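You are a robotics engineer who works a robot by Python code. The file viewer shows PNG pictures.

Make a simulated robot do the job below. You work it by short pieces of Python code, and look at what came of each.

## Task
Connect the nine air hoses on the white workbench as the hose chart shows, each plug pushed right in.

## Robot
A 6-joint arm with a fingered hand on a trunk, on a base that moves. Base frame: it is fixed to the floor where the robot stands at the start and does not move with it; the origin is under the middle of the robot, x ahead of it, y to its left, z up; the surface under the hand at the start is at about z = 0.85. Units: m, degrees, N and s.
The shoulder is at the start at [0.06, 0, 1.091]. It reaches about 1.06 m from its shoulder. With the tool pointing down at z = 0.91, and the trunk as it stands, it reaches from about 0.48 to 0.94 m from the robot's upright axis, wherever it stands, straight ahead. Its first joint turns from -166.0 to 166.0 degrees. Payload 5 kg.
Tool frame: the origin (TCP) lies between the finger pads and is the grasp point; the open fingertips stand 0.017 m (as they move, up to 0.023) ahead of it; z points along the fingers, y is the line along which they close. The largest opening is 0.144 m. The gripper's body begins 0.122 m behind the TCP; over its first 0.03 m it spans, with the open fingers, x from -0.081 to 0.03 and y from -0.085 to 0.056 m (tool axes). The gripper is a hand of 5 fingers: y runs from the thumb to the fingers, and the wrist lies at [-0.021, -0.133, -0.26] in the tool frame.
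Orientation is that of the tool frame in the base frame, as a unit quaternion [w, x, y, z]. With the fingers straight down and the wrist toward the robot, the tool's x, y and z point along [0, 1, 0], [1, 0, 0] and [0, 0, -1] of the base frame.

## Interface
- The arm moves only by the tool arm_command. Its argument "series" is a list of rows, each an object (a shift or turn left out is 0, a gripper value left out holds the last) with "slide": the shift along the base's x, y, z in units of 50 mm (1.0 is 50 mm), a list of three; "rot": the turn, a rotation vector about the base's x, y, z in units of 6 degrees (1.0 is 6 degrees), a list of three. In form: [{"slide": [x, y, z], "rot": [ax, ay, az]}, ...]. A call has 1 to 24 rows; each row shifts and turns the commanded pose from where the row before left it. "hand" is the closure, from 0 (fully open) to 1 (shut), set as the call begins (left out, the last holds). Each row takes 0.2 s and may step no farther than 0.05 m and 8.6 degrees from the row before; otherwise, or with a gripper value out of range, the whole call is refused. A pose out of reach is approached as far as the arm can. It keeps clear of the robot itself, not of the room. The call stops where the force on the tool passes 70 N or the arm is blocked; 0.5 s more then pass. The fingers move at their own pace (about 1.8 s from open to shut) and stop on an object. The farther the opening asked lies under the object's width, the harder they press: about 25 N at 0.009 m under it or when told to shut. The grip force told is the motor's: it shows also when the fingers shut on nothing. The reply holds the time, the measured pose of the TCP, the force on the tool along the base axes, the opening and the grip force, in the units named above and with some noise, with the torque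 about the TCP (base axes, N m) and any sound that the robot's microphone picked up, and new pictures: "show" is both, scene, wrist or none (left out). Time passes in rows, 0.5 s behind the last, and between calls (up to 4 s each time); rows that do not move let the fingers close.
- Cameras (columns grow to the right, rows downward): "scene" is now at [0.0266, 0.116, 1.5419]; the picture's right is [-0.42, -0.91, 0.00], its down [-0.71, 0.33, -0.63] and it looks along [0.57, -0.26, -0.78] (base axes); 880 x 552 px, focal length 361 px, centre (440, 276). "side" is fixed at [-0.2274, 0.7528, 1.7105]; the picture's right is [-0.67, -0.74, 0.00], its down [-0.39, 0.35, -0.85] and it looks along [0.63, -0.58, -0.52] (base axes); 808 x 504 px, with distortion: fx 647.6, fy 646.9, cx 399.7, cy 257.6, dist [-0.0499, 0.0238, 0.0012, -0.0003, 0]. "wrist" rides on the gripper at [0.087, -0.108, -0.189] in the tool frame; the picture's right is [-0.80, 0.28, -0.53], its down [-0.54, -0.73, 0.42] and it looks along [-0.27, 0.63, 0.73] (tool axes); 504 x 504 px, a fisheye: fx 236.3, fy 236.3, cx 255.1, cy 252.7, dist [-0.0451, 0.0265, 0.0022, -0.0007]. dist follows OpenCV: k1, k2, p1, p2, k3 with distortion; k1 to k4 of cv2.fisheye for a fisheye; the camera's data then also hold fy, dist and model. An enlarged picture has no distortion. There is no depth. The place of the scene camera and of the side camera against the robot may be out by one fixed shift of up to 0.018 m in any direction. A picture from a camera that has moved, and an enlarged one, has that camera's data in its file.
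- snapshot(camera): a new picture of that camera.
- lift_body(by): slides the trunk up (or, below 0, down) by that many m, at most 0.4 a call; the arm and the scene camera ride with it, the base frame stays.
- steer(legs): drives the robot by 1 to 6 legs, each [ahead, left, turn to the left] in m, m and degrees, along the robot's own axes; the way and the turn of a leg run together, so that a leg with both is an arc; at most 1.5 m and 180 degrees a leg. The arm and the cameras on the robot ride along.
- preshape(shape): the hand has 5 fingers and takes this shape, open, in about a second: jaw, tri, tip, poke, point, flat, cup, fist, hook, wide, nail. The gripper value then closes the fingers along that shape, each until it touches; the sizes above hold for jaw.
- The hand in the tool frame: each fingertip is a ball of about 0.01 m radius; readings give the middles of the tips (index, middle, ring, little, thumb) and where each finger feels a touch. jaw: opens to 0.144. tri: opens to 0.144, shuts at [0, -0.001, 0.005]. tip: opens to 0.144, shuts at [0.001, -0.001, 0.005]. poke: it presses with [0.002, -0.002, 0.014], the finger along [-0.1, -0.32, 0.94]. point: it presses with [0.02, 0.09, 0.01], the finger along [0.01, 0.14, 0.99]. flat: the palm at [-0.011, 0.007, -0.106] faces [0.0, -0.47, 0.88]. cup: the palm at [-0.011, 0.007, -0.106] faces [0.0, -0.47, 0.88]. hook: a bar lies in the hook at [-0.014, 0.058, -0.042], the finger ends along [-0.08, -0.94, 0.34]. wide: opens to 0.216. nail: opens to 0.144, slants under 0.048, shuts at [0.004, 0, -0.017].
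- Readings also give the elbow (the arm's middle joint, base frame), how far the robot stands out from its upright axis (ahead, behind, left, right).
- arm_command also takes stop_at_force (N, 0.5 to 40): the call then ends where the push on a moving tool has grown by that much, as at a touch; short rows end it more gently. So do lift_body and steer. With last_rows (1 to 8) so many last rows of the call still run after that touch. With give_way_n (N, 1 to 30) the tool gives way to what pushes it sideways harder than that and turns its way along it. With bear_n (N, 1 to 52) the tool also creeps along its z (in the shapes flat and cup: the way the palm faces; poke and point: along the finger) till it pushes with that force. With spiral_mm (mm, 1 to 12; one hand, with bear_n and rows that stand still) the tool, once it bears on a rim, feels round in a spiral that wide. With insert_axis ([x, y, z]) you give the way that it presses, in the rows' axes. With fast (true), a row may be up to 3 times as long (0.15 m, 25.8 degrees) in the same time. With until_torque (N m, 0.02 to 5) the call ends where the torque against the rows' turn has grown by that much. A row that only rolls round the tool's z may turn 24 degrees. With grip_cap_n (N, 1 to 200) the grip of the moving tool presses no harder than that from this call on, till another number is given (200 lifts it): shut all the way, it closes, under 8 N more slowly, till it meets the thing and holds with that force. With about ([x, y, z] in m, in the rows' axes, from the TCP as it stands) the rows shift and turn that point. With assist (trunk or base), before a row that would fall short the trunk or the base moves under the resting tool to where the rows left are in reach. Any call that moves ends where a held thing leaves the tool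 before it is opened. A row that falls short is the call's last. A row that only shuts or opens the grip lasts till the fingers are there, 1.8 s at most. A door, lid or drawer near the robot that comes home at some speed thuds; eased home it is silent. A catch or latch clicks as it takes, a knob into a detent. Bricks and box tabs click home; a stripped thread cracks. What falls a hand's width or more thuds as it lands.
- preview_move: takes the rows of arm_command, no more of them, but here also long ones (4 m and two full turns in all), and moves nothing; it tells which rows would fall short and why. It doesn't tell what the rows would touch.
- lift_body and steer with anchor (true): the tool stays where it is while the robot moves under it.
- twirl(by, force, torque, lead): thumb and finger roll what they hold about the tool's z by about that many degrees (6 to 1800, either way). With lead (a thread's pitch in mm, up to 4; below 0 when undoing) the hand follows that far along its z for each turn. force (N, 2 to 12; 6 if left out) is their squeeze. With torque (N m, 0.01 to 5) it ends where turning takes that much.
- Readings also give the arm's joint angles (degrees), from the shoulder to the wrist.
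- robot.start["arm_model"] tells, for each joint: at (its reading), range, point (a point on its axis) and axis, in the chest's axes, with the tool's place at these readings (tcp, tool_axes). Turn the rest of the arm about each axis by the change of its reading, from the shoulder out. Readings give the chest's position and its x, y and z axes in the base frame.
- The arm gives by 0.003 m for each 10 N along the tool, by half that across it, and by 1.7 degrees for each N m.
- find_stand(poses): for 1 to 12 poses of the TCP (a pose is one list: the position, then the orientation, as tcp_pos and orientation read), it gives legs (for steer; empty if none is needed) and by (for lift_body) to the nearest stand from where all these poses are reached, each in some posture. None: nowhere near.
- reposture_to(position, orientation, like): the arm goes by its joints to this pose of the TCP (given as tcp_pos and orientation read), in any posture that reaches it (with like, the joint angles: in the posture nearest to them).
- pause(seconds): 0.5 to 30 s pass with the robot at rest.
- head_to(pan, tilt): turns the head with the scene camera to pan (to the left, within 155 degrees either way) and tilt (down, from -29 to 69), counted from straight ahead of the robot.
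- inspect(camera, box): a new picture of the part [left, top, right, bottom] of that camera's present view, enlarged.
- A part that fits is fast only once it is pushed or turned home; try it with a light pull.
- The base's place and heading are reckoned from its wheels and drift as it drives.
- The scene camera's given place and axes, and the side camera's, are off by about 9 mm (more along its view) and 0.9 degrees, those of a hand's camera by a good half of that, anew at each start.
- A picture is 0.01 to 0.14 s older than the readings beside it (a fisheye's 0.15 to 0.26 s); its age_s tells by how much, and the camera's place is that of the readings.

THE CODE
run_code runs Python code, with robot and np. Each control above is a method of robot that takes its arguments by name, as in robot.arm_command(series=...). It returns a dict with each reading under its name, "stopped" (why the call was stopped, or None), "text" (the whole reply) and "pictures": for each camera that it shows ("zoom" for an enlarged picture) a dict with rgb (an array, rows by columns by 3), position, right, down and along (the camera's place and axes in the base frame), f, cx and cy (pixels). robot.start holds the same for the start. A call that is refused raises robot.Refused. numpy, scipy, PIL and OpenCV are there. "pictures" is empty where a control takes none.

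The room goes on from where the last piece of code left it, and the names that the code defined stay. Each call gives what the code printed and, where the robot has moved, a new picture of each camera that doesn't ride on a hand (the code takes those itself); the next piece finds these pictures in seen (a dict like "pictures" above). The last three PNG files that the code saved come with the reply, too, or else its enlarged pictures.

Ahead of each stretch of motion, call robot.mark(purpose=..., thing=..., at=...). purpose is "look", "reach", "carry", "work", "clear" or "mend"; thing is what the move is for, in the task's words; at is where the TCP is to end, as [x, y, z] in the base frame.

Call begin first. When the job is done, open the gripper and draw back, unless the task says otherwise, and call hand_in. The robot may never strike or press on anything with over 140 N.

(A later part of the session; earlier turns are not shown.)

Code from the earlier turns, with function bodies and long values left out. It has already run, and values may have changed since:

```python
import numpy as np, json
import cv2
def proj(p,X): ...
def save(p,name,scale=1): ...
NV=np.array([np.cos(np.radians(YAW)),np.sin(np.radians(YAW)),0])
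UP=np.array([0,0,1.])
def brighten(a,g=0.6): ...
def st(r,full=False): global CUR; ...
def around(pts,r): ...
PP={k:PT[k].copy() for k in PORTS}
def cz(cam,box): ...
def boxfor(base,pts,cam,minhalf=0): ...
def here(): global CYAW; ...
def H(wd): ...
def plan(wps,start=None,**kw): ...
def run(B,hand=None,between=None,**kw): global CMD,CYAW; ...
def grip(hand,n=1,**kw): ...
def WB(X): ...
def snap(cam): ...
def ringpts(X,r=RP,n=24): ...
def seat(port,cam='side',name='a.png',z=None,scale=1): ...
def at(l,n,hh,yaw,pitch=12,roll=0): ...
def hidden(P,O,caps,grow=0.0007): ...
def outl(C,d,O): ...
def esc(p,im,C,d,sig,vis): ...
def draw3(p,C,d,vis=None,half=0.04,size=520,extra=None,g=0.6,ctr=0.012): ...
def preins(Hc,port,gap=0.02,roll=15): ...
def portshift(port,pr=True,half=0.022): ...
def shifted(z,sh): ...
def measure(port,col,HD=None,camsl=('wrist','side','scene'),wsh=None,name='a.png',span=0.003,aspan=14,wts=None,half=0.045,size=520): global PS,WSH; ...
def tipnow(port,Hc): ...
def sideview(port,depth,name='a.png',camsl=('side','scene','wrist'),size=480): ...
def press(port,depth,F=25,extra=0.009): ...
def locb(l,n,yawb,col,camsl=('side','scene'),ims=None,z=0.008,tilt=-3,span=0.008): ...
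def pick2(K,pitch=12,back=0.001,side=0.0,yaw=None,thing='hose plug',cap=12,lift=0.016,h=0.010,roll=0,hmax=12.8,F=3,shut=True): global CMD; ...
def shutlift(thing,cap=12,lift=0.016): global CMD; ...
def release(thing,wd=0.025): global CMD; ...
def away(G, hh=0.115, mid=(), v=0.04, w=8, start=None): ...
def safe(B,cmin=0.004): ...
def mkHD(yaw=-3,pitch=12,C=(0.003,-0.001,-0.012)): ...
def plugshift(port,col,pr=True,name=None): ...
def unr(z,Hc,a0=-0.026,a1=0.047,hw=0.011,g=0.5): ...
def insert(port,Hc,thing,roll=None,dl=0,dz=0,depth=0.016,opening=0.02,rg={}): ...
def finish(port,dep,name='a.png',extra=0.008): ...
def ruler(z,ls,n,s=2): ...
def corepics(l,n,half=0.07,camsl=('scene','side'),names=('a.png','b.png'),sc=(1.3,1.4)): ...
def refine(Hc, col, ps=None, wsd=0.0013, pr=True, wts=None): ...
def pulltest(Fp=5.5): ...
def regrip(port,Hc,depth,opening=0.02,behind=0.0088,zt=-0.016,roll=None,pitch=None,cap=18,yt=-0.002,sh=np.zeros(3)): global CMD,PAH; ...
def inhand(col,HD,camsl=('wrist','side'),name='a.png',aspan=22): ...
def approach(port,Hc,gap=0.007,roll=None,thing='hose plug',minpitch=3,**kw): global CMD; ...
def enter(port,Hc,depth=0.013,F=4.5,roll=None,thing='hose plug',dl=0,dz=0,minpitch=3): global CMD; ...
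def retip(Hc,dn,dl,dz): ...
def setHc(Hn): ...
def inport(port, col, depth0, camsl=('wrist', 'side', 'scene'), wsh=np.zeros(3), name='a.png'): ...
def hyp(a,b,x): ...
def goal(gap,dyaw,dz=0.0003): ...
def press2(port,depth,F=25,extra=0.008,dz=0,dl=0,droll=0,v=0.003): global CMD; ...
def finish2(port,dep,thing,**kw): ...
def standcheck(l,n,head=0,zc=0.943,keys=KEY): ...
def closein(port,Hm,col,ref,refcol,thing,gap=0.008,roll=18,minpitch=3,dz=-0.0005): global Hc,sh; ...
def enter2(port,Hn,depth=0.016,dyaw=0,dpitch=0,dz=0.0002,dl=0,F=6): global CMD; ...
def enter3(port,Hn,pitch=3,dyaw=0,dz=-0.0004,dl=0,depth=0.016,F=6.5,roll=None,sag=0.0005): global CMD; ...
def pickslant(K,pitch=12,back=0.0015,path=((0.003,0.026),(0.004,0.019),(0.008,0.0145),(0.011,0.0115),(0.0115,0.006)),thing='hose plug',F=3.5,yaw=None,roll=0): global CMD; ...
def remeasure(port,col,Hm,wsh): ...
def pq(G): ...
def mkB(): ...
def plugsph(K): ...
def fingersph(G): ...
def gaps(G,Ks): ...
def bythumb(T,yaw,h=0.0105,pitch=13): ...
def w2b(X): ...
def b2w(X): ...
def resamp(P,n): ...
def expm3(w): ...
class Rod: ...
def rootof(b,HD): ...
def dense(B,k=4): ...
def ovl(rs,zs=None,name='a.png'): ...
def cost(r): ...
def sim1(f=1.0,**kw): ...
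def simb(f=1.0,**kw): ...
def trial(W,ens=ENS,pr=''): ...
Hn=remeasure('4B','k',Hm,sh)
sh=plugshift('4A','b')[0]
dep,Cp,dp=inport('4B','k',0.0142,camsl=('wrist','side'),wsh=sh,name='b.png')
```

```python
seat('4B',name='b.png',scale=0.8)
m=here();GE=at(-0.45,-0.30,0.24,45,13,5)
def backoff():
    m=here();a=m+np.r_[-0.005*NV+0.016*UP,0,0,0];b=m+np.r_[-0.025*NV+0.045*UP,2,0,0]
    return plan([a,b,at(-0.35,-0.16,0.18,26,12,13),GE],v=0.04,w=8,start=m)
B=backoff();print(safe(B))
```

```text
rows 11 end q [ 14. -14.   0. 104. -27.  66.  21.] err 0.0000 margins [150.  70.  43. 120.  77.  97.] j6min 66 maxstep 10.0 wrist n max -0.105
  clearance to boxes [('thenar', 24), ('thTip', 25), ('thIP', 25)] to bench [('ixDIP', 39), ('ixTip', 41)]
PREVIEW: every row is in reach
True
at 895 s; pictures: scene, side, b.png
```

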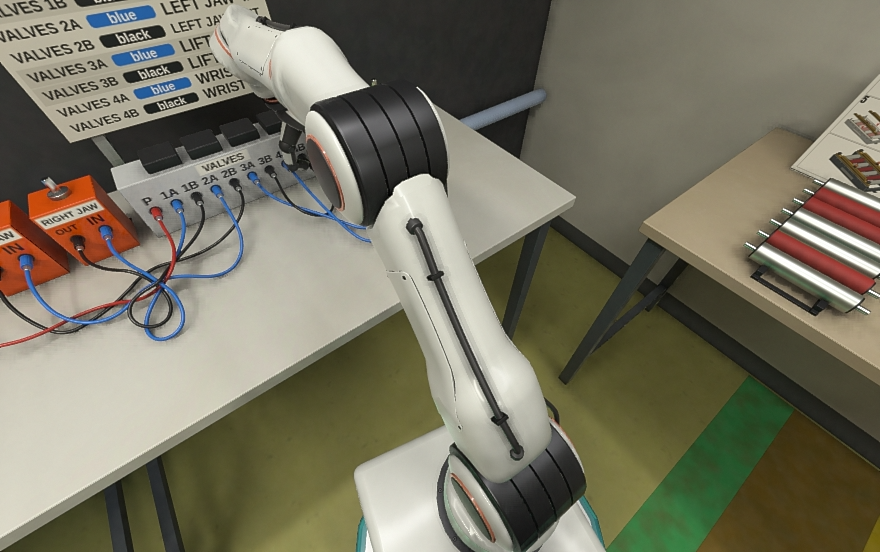

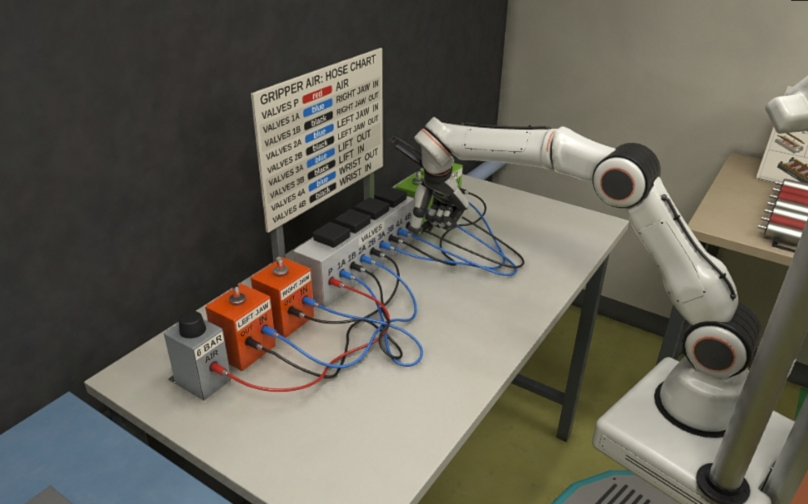

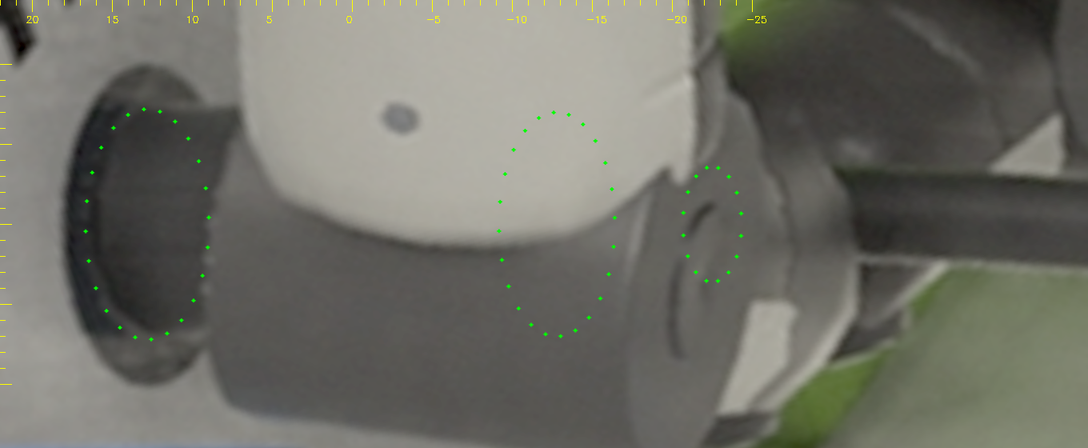

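```python
print(plugshift('4A','b')[0],plugshift('4B','k')[0])
save(np.vstack([seat(k,name=None)[:, :700] for k in ('3B','4B','2B')]),'b.png',0.7)
base=snap('wrist');z=cz('wrist',boxfor(base,around(0.5*(PP['4A']+PP['4B'])-0.025*NV,0.036),'wrist',20))
im=brighten(z['rgb'],0.6).copy()
for k in('4A','4B'):
    for q in proj(z,ringpts(PP[k]-0.0256*NV,0.0072)): cv2.circle(im,(int(q[0]),int(q[1])),1,(255,255,0),-1)
save(im,'a.png',2)
```

```text
plugshift 4A n -1.2 s -0.8 score 0.77 n,l,z [-1.2 -0.8  0.2]
plugshift 4B n -1.0 s -1.4 score 0.61 n,l,z [-1.  -1.3  0.4]
[-0.001  -0.0011  0.0002] [-0.0006 -0.0015  0.0004]
at 895 s; pictures: b.png, a.png
```

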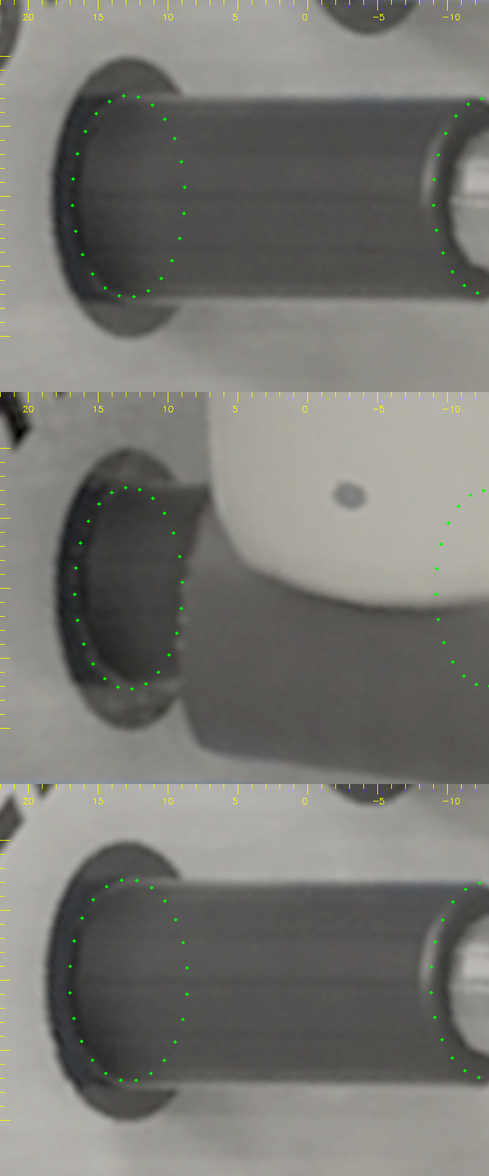

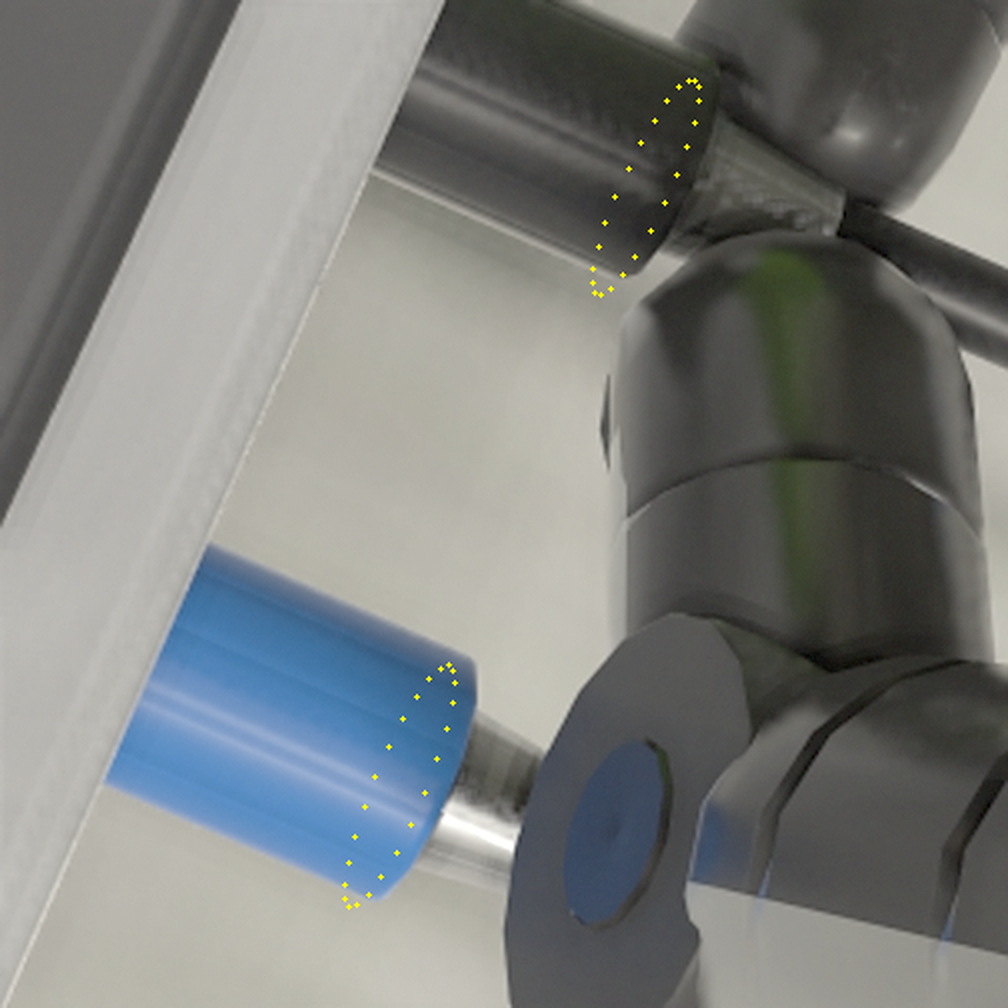

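```python
robot.mark(purpose='clear',thing='black hose plug in 4B',at=GE[:3].tolist())
grip(H(0.025),n=1,grip_cap_n=200);CMD=None
B=backoff();k=4
print(WB(B[k,:3]))
r=run(B[:k+1]);r=run(B[k:],hand=0.0)
names=['AIR','LJO','LJI','RJO','RJI','P','1A','1B','2A','2B','3A','3B','4A','4B','WO','WI','LO','LI']
tiles=[]
for kname in names:
    im=cv2.resize(seat(kname,name=None),None,fx=0.38,fy=0.38,interpolation=cv2.INTER_AREA).copy();cv2.putText(im,kname,(440,200),cv2.FONT_HERSHEY_SIMPLEX,0.9,(255,255,0),2);tiles.append(im)
save(np.vstack([np.hstack(tiles[i:i+3]) for i in range(0,18,3)]),'a.png')
```

```text
t 897.9 p [0.7594, -0.2352, 0.8924] F [0.3, 0.0, -0.7] T [-0.03, 0.0, 0.02] w 0.0264 g 0.0 q [-10.7, 35.5, 0.0, 64.5, -43.5, 84.7, 74.3] stop None {}
  tips [0.0024, 0.023, -0.0162] [0.0031, -0.0239, -0.0183] []
[-0.3219 -0.1166  0.1355]
t 899.2 p [0.6847, -0.2769, 0.989] F [-0.7, 0.7, -0.5] T [0.01, 0.01, -0.01] w 0.0264 g 0.1 q [-8.3, 17.5, 0.0, 78.0, -44.1, 84.7, 63.3] stop None {}
  err mm [-1.  -2.1  2.4] deg [-0.22  0.24  0.16]
t 901.6 p [0.5351, -0.4444, 1.0755] F [0.3, -0.7, -0.2] T [0.01, 0.03, 0.02] w 0.1313 g 0.1 q [14.3, -13.6, 0.0, 103.6, -26.5, 66.4, 20.7] stop None {}
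  err mm [-2.1 -2.7  1.3] deg [-0.2   0.04 -0.17]
at 915 s; pictures: scene, side, a.png
```

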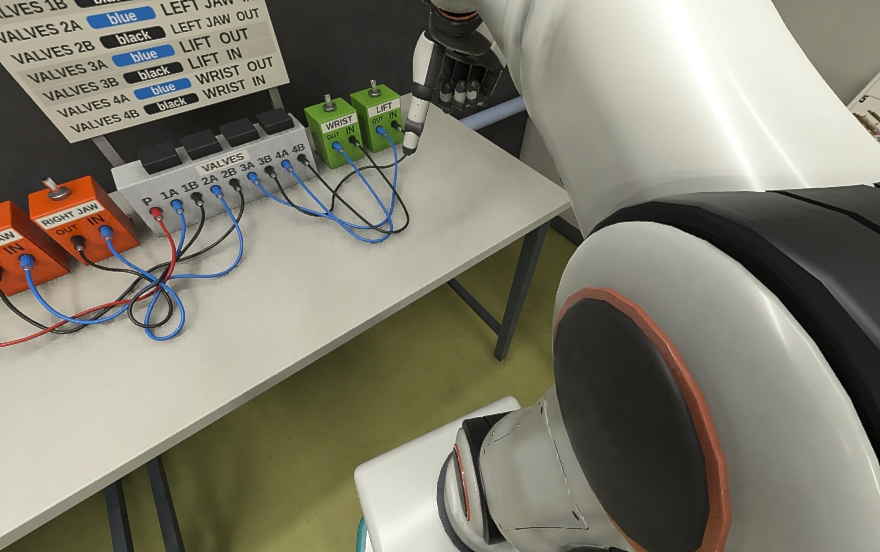

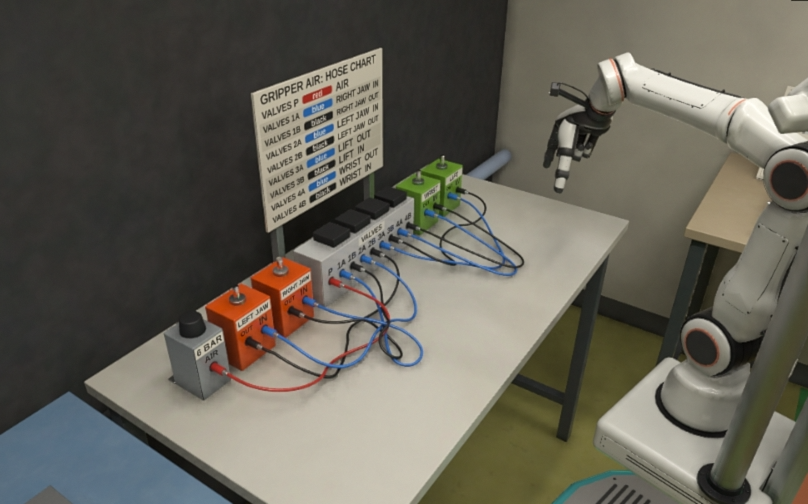

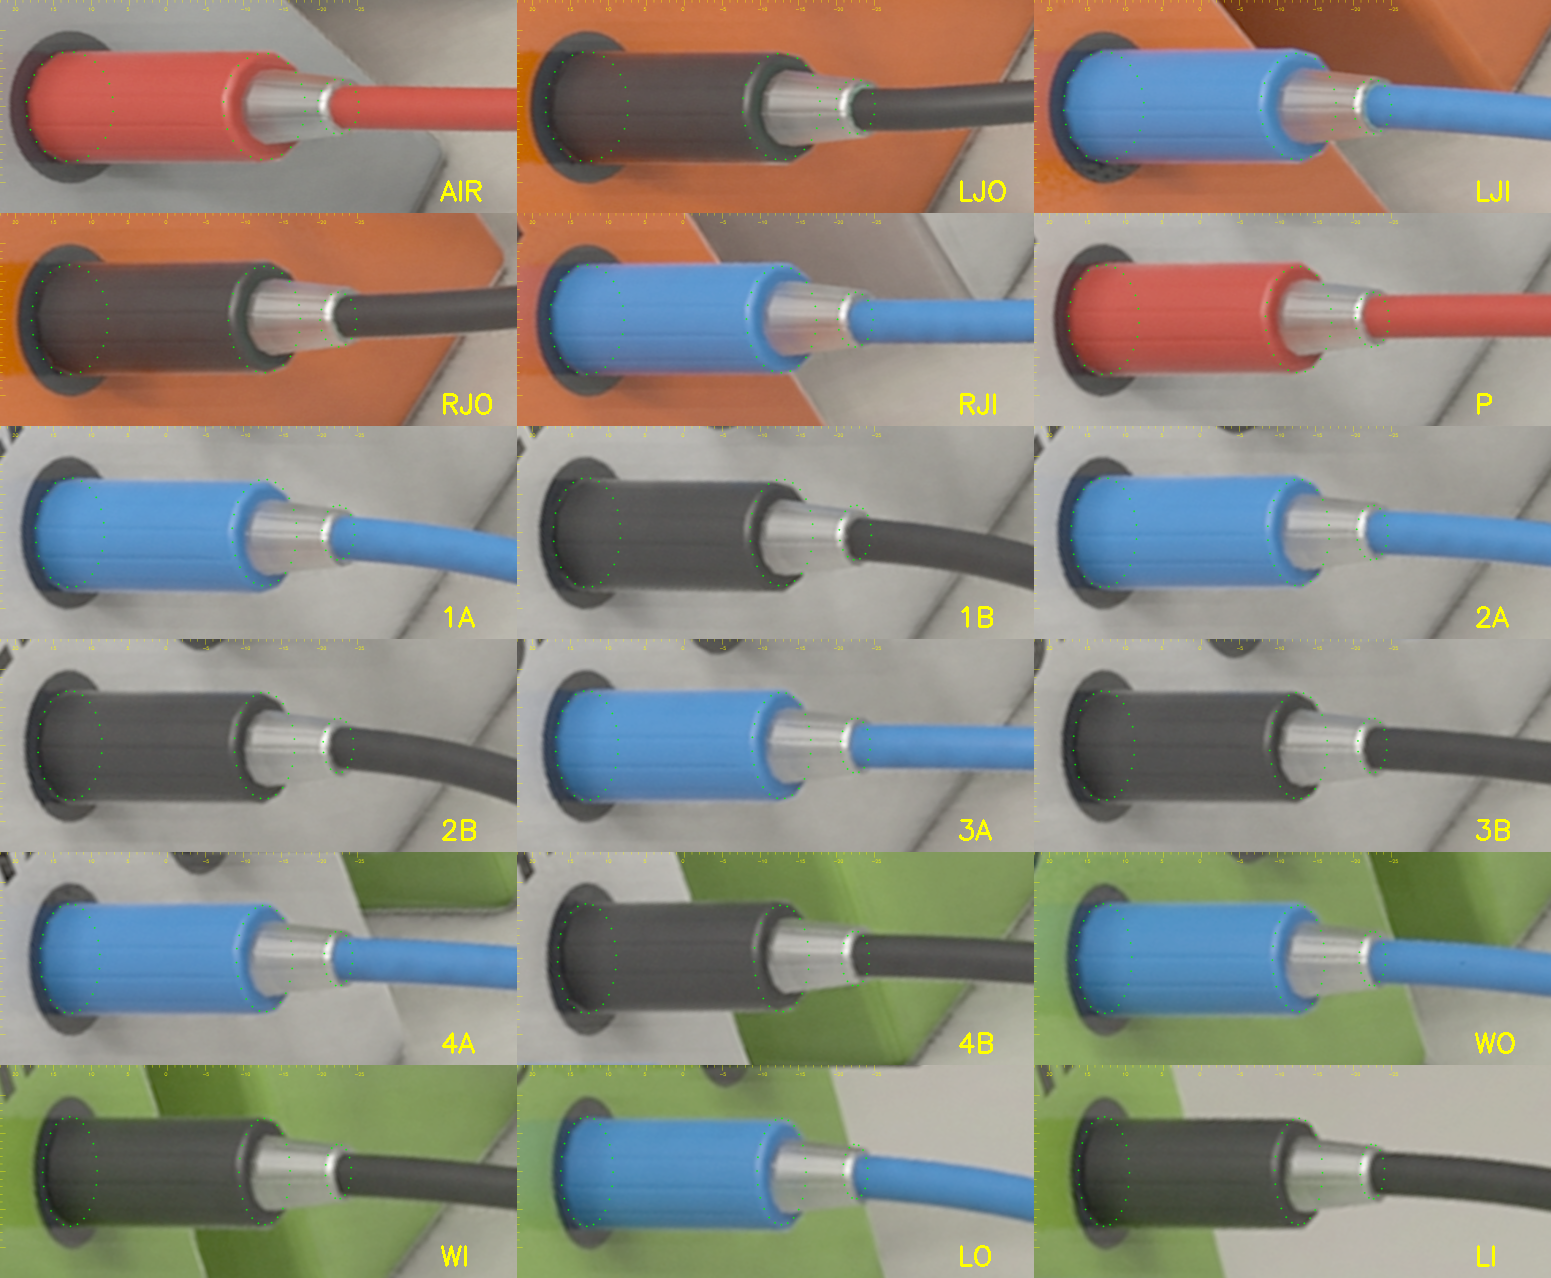

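```python
a=cz('side',[160,240,440,415]);b=cz('scene',[0,170,270,350]);c=cz('scene',[235,95,435,255]);d=cz('side',[215,40,435,240])
save(np.vstack([cv2.resize(a['rgb'],(1200,750)),cv2.resize(b['rgb'],(1200,800))]),'a.png')
save(c['rgb'],'b.png',1.3);save(d['rgb'],'c.png',1.3)
print(CUR['wrist_force'],CUR['gripper_width'])
```

```text
[0.3, -0.7, -0.2] 0.1313
at 918 s; pictures: a.png, b.png, c.png
```

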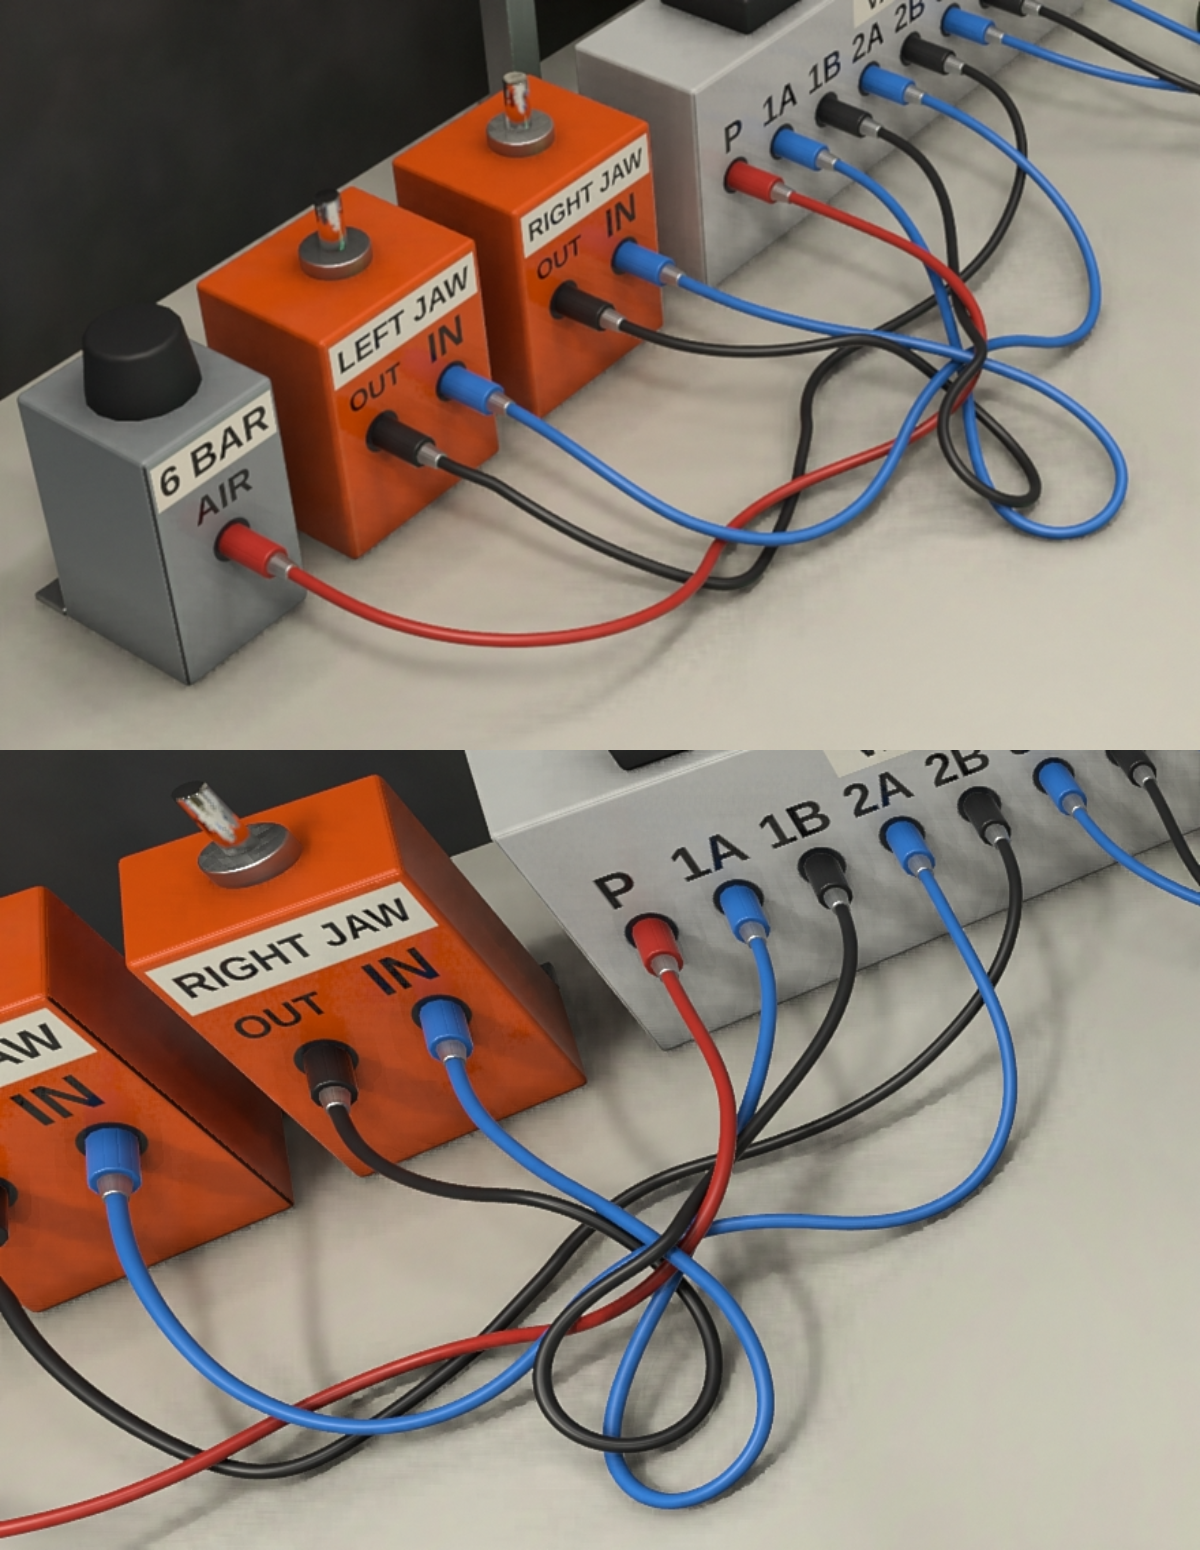

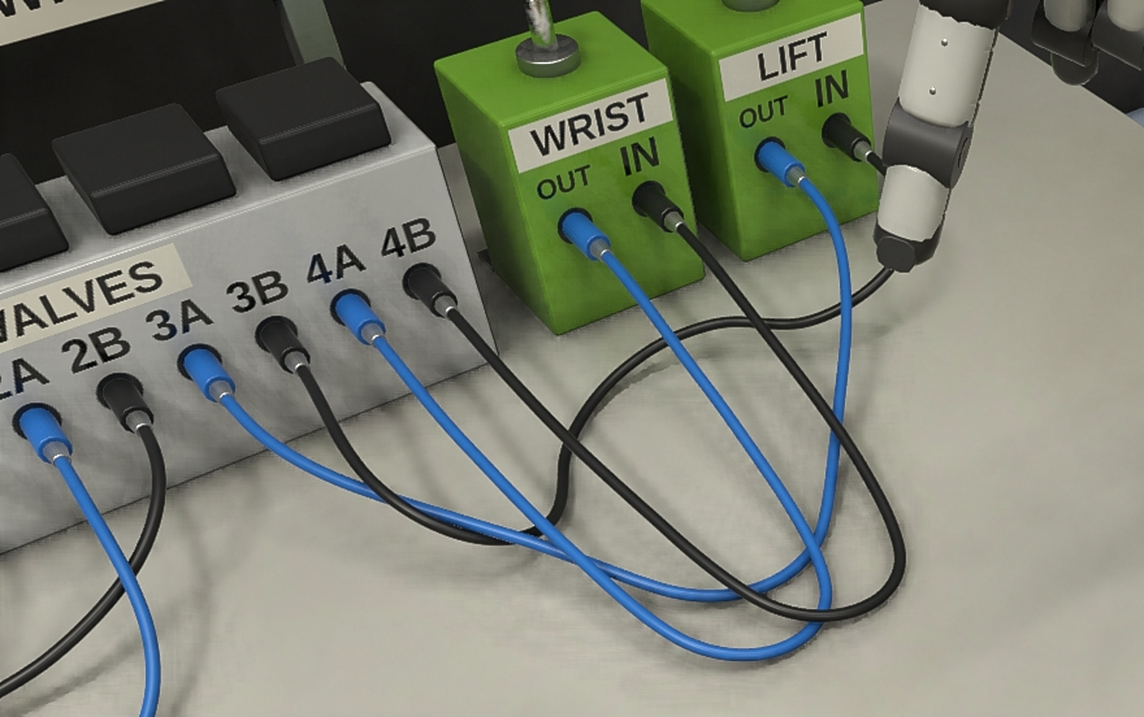

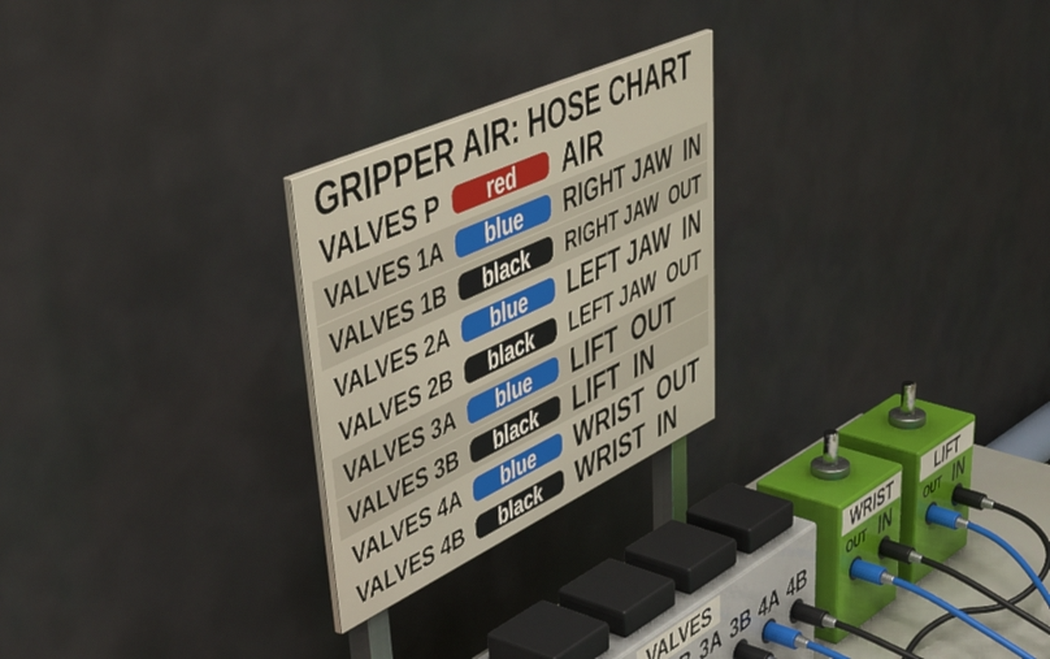

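Request:
hand_in()

```text
Handed in.
```

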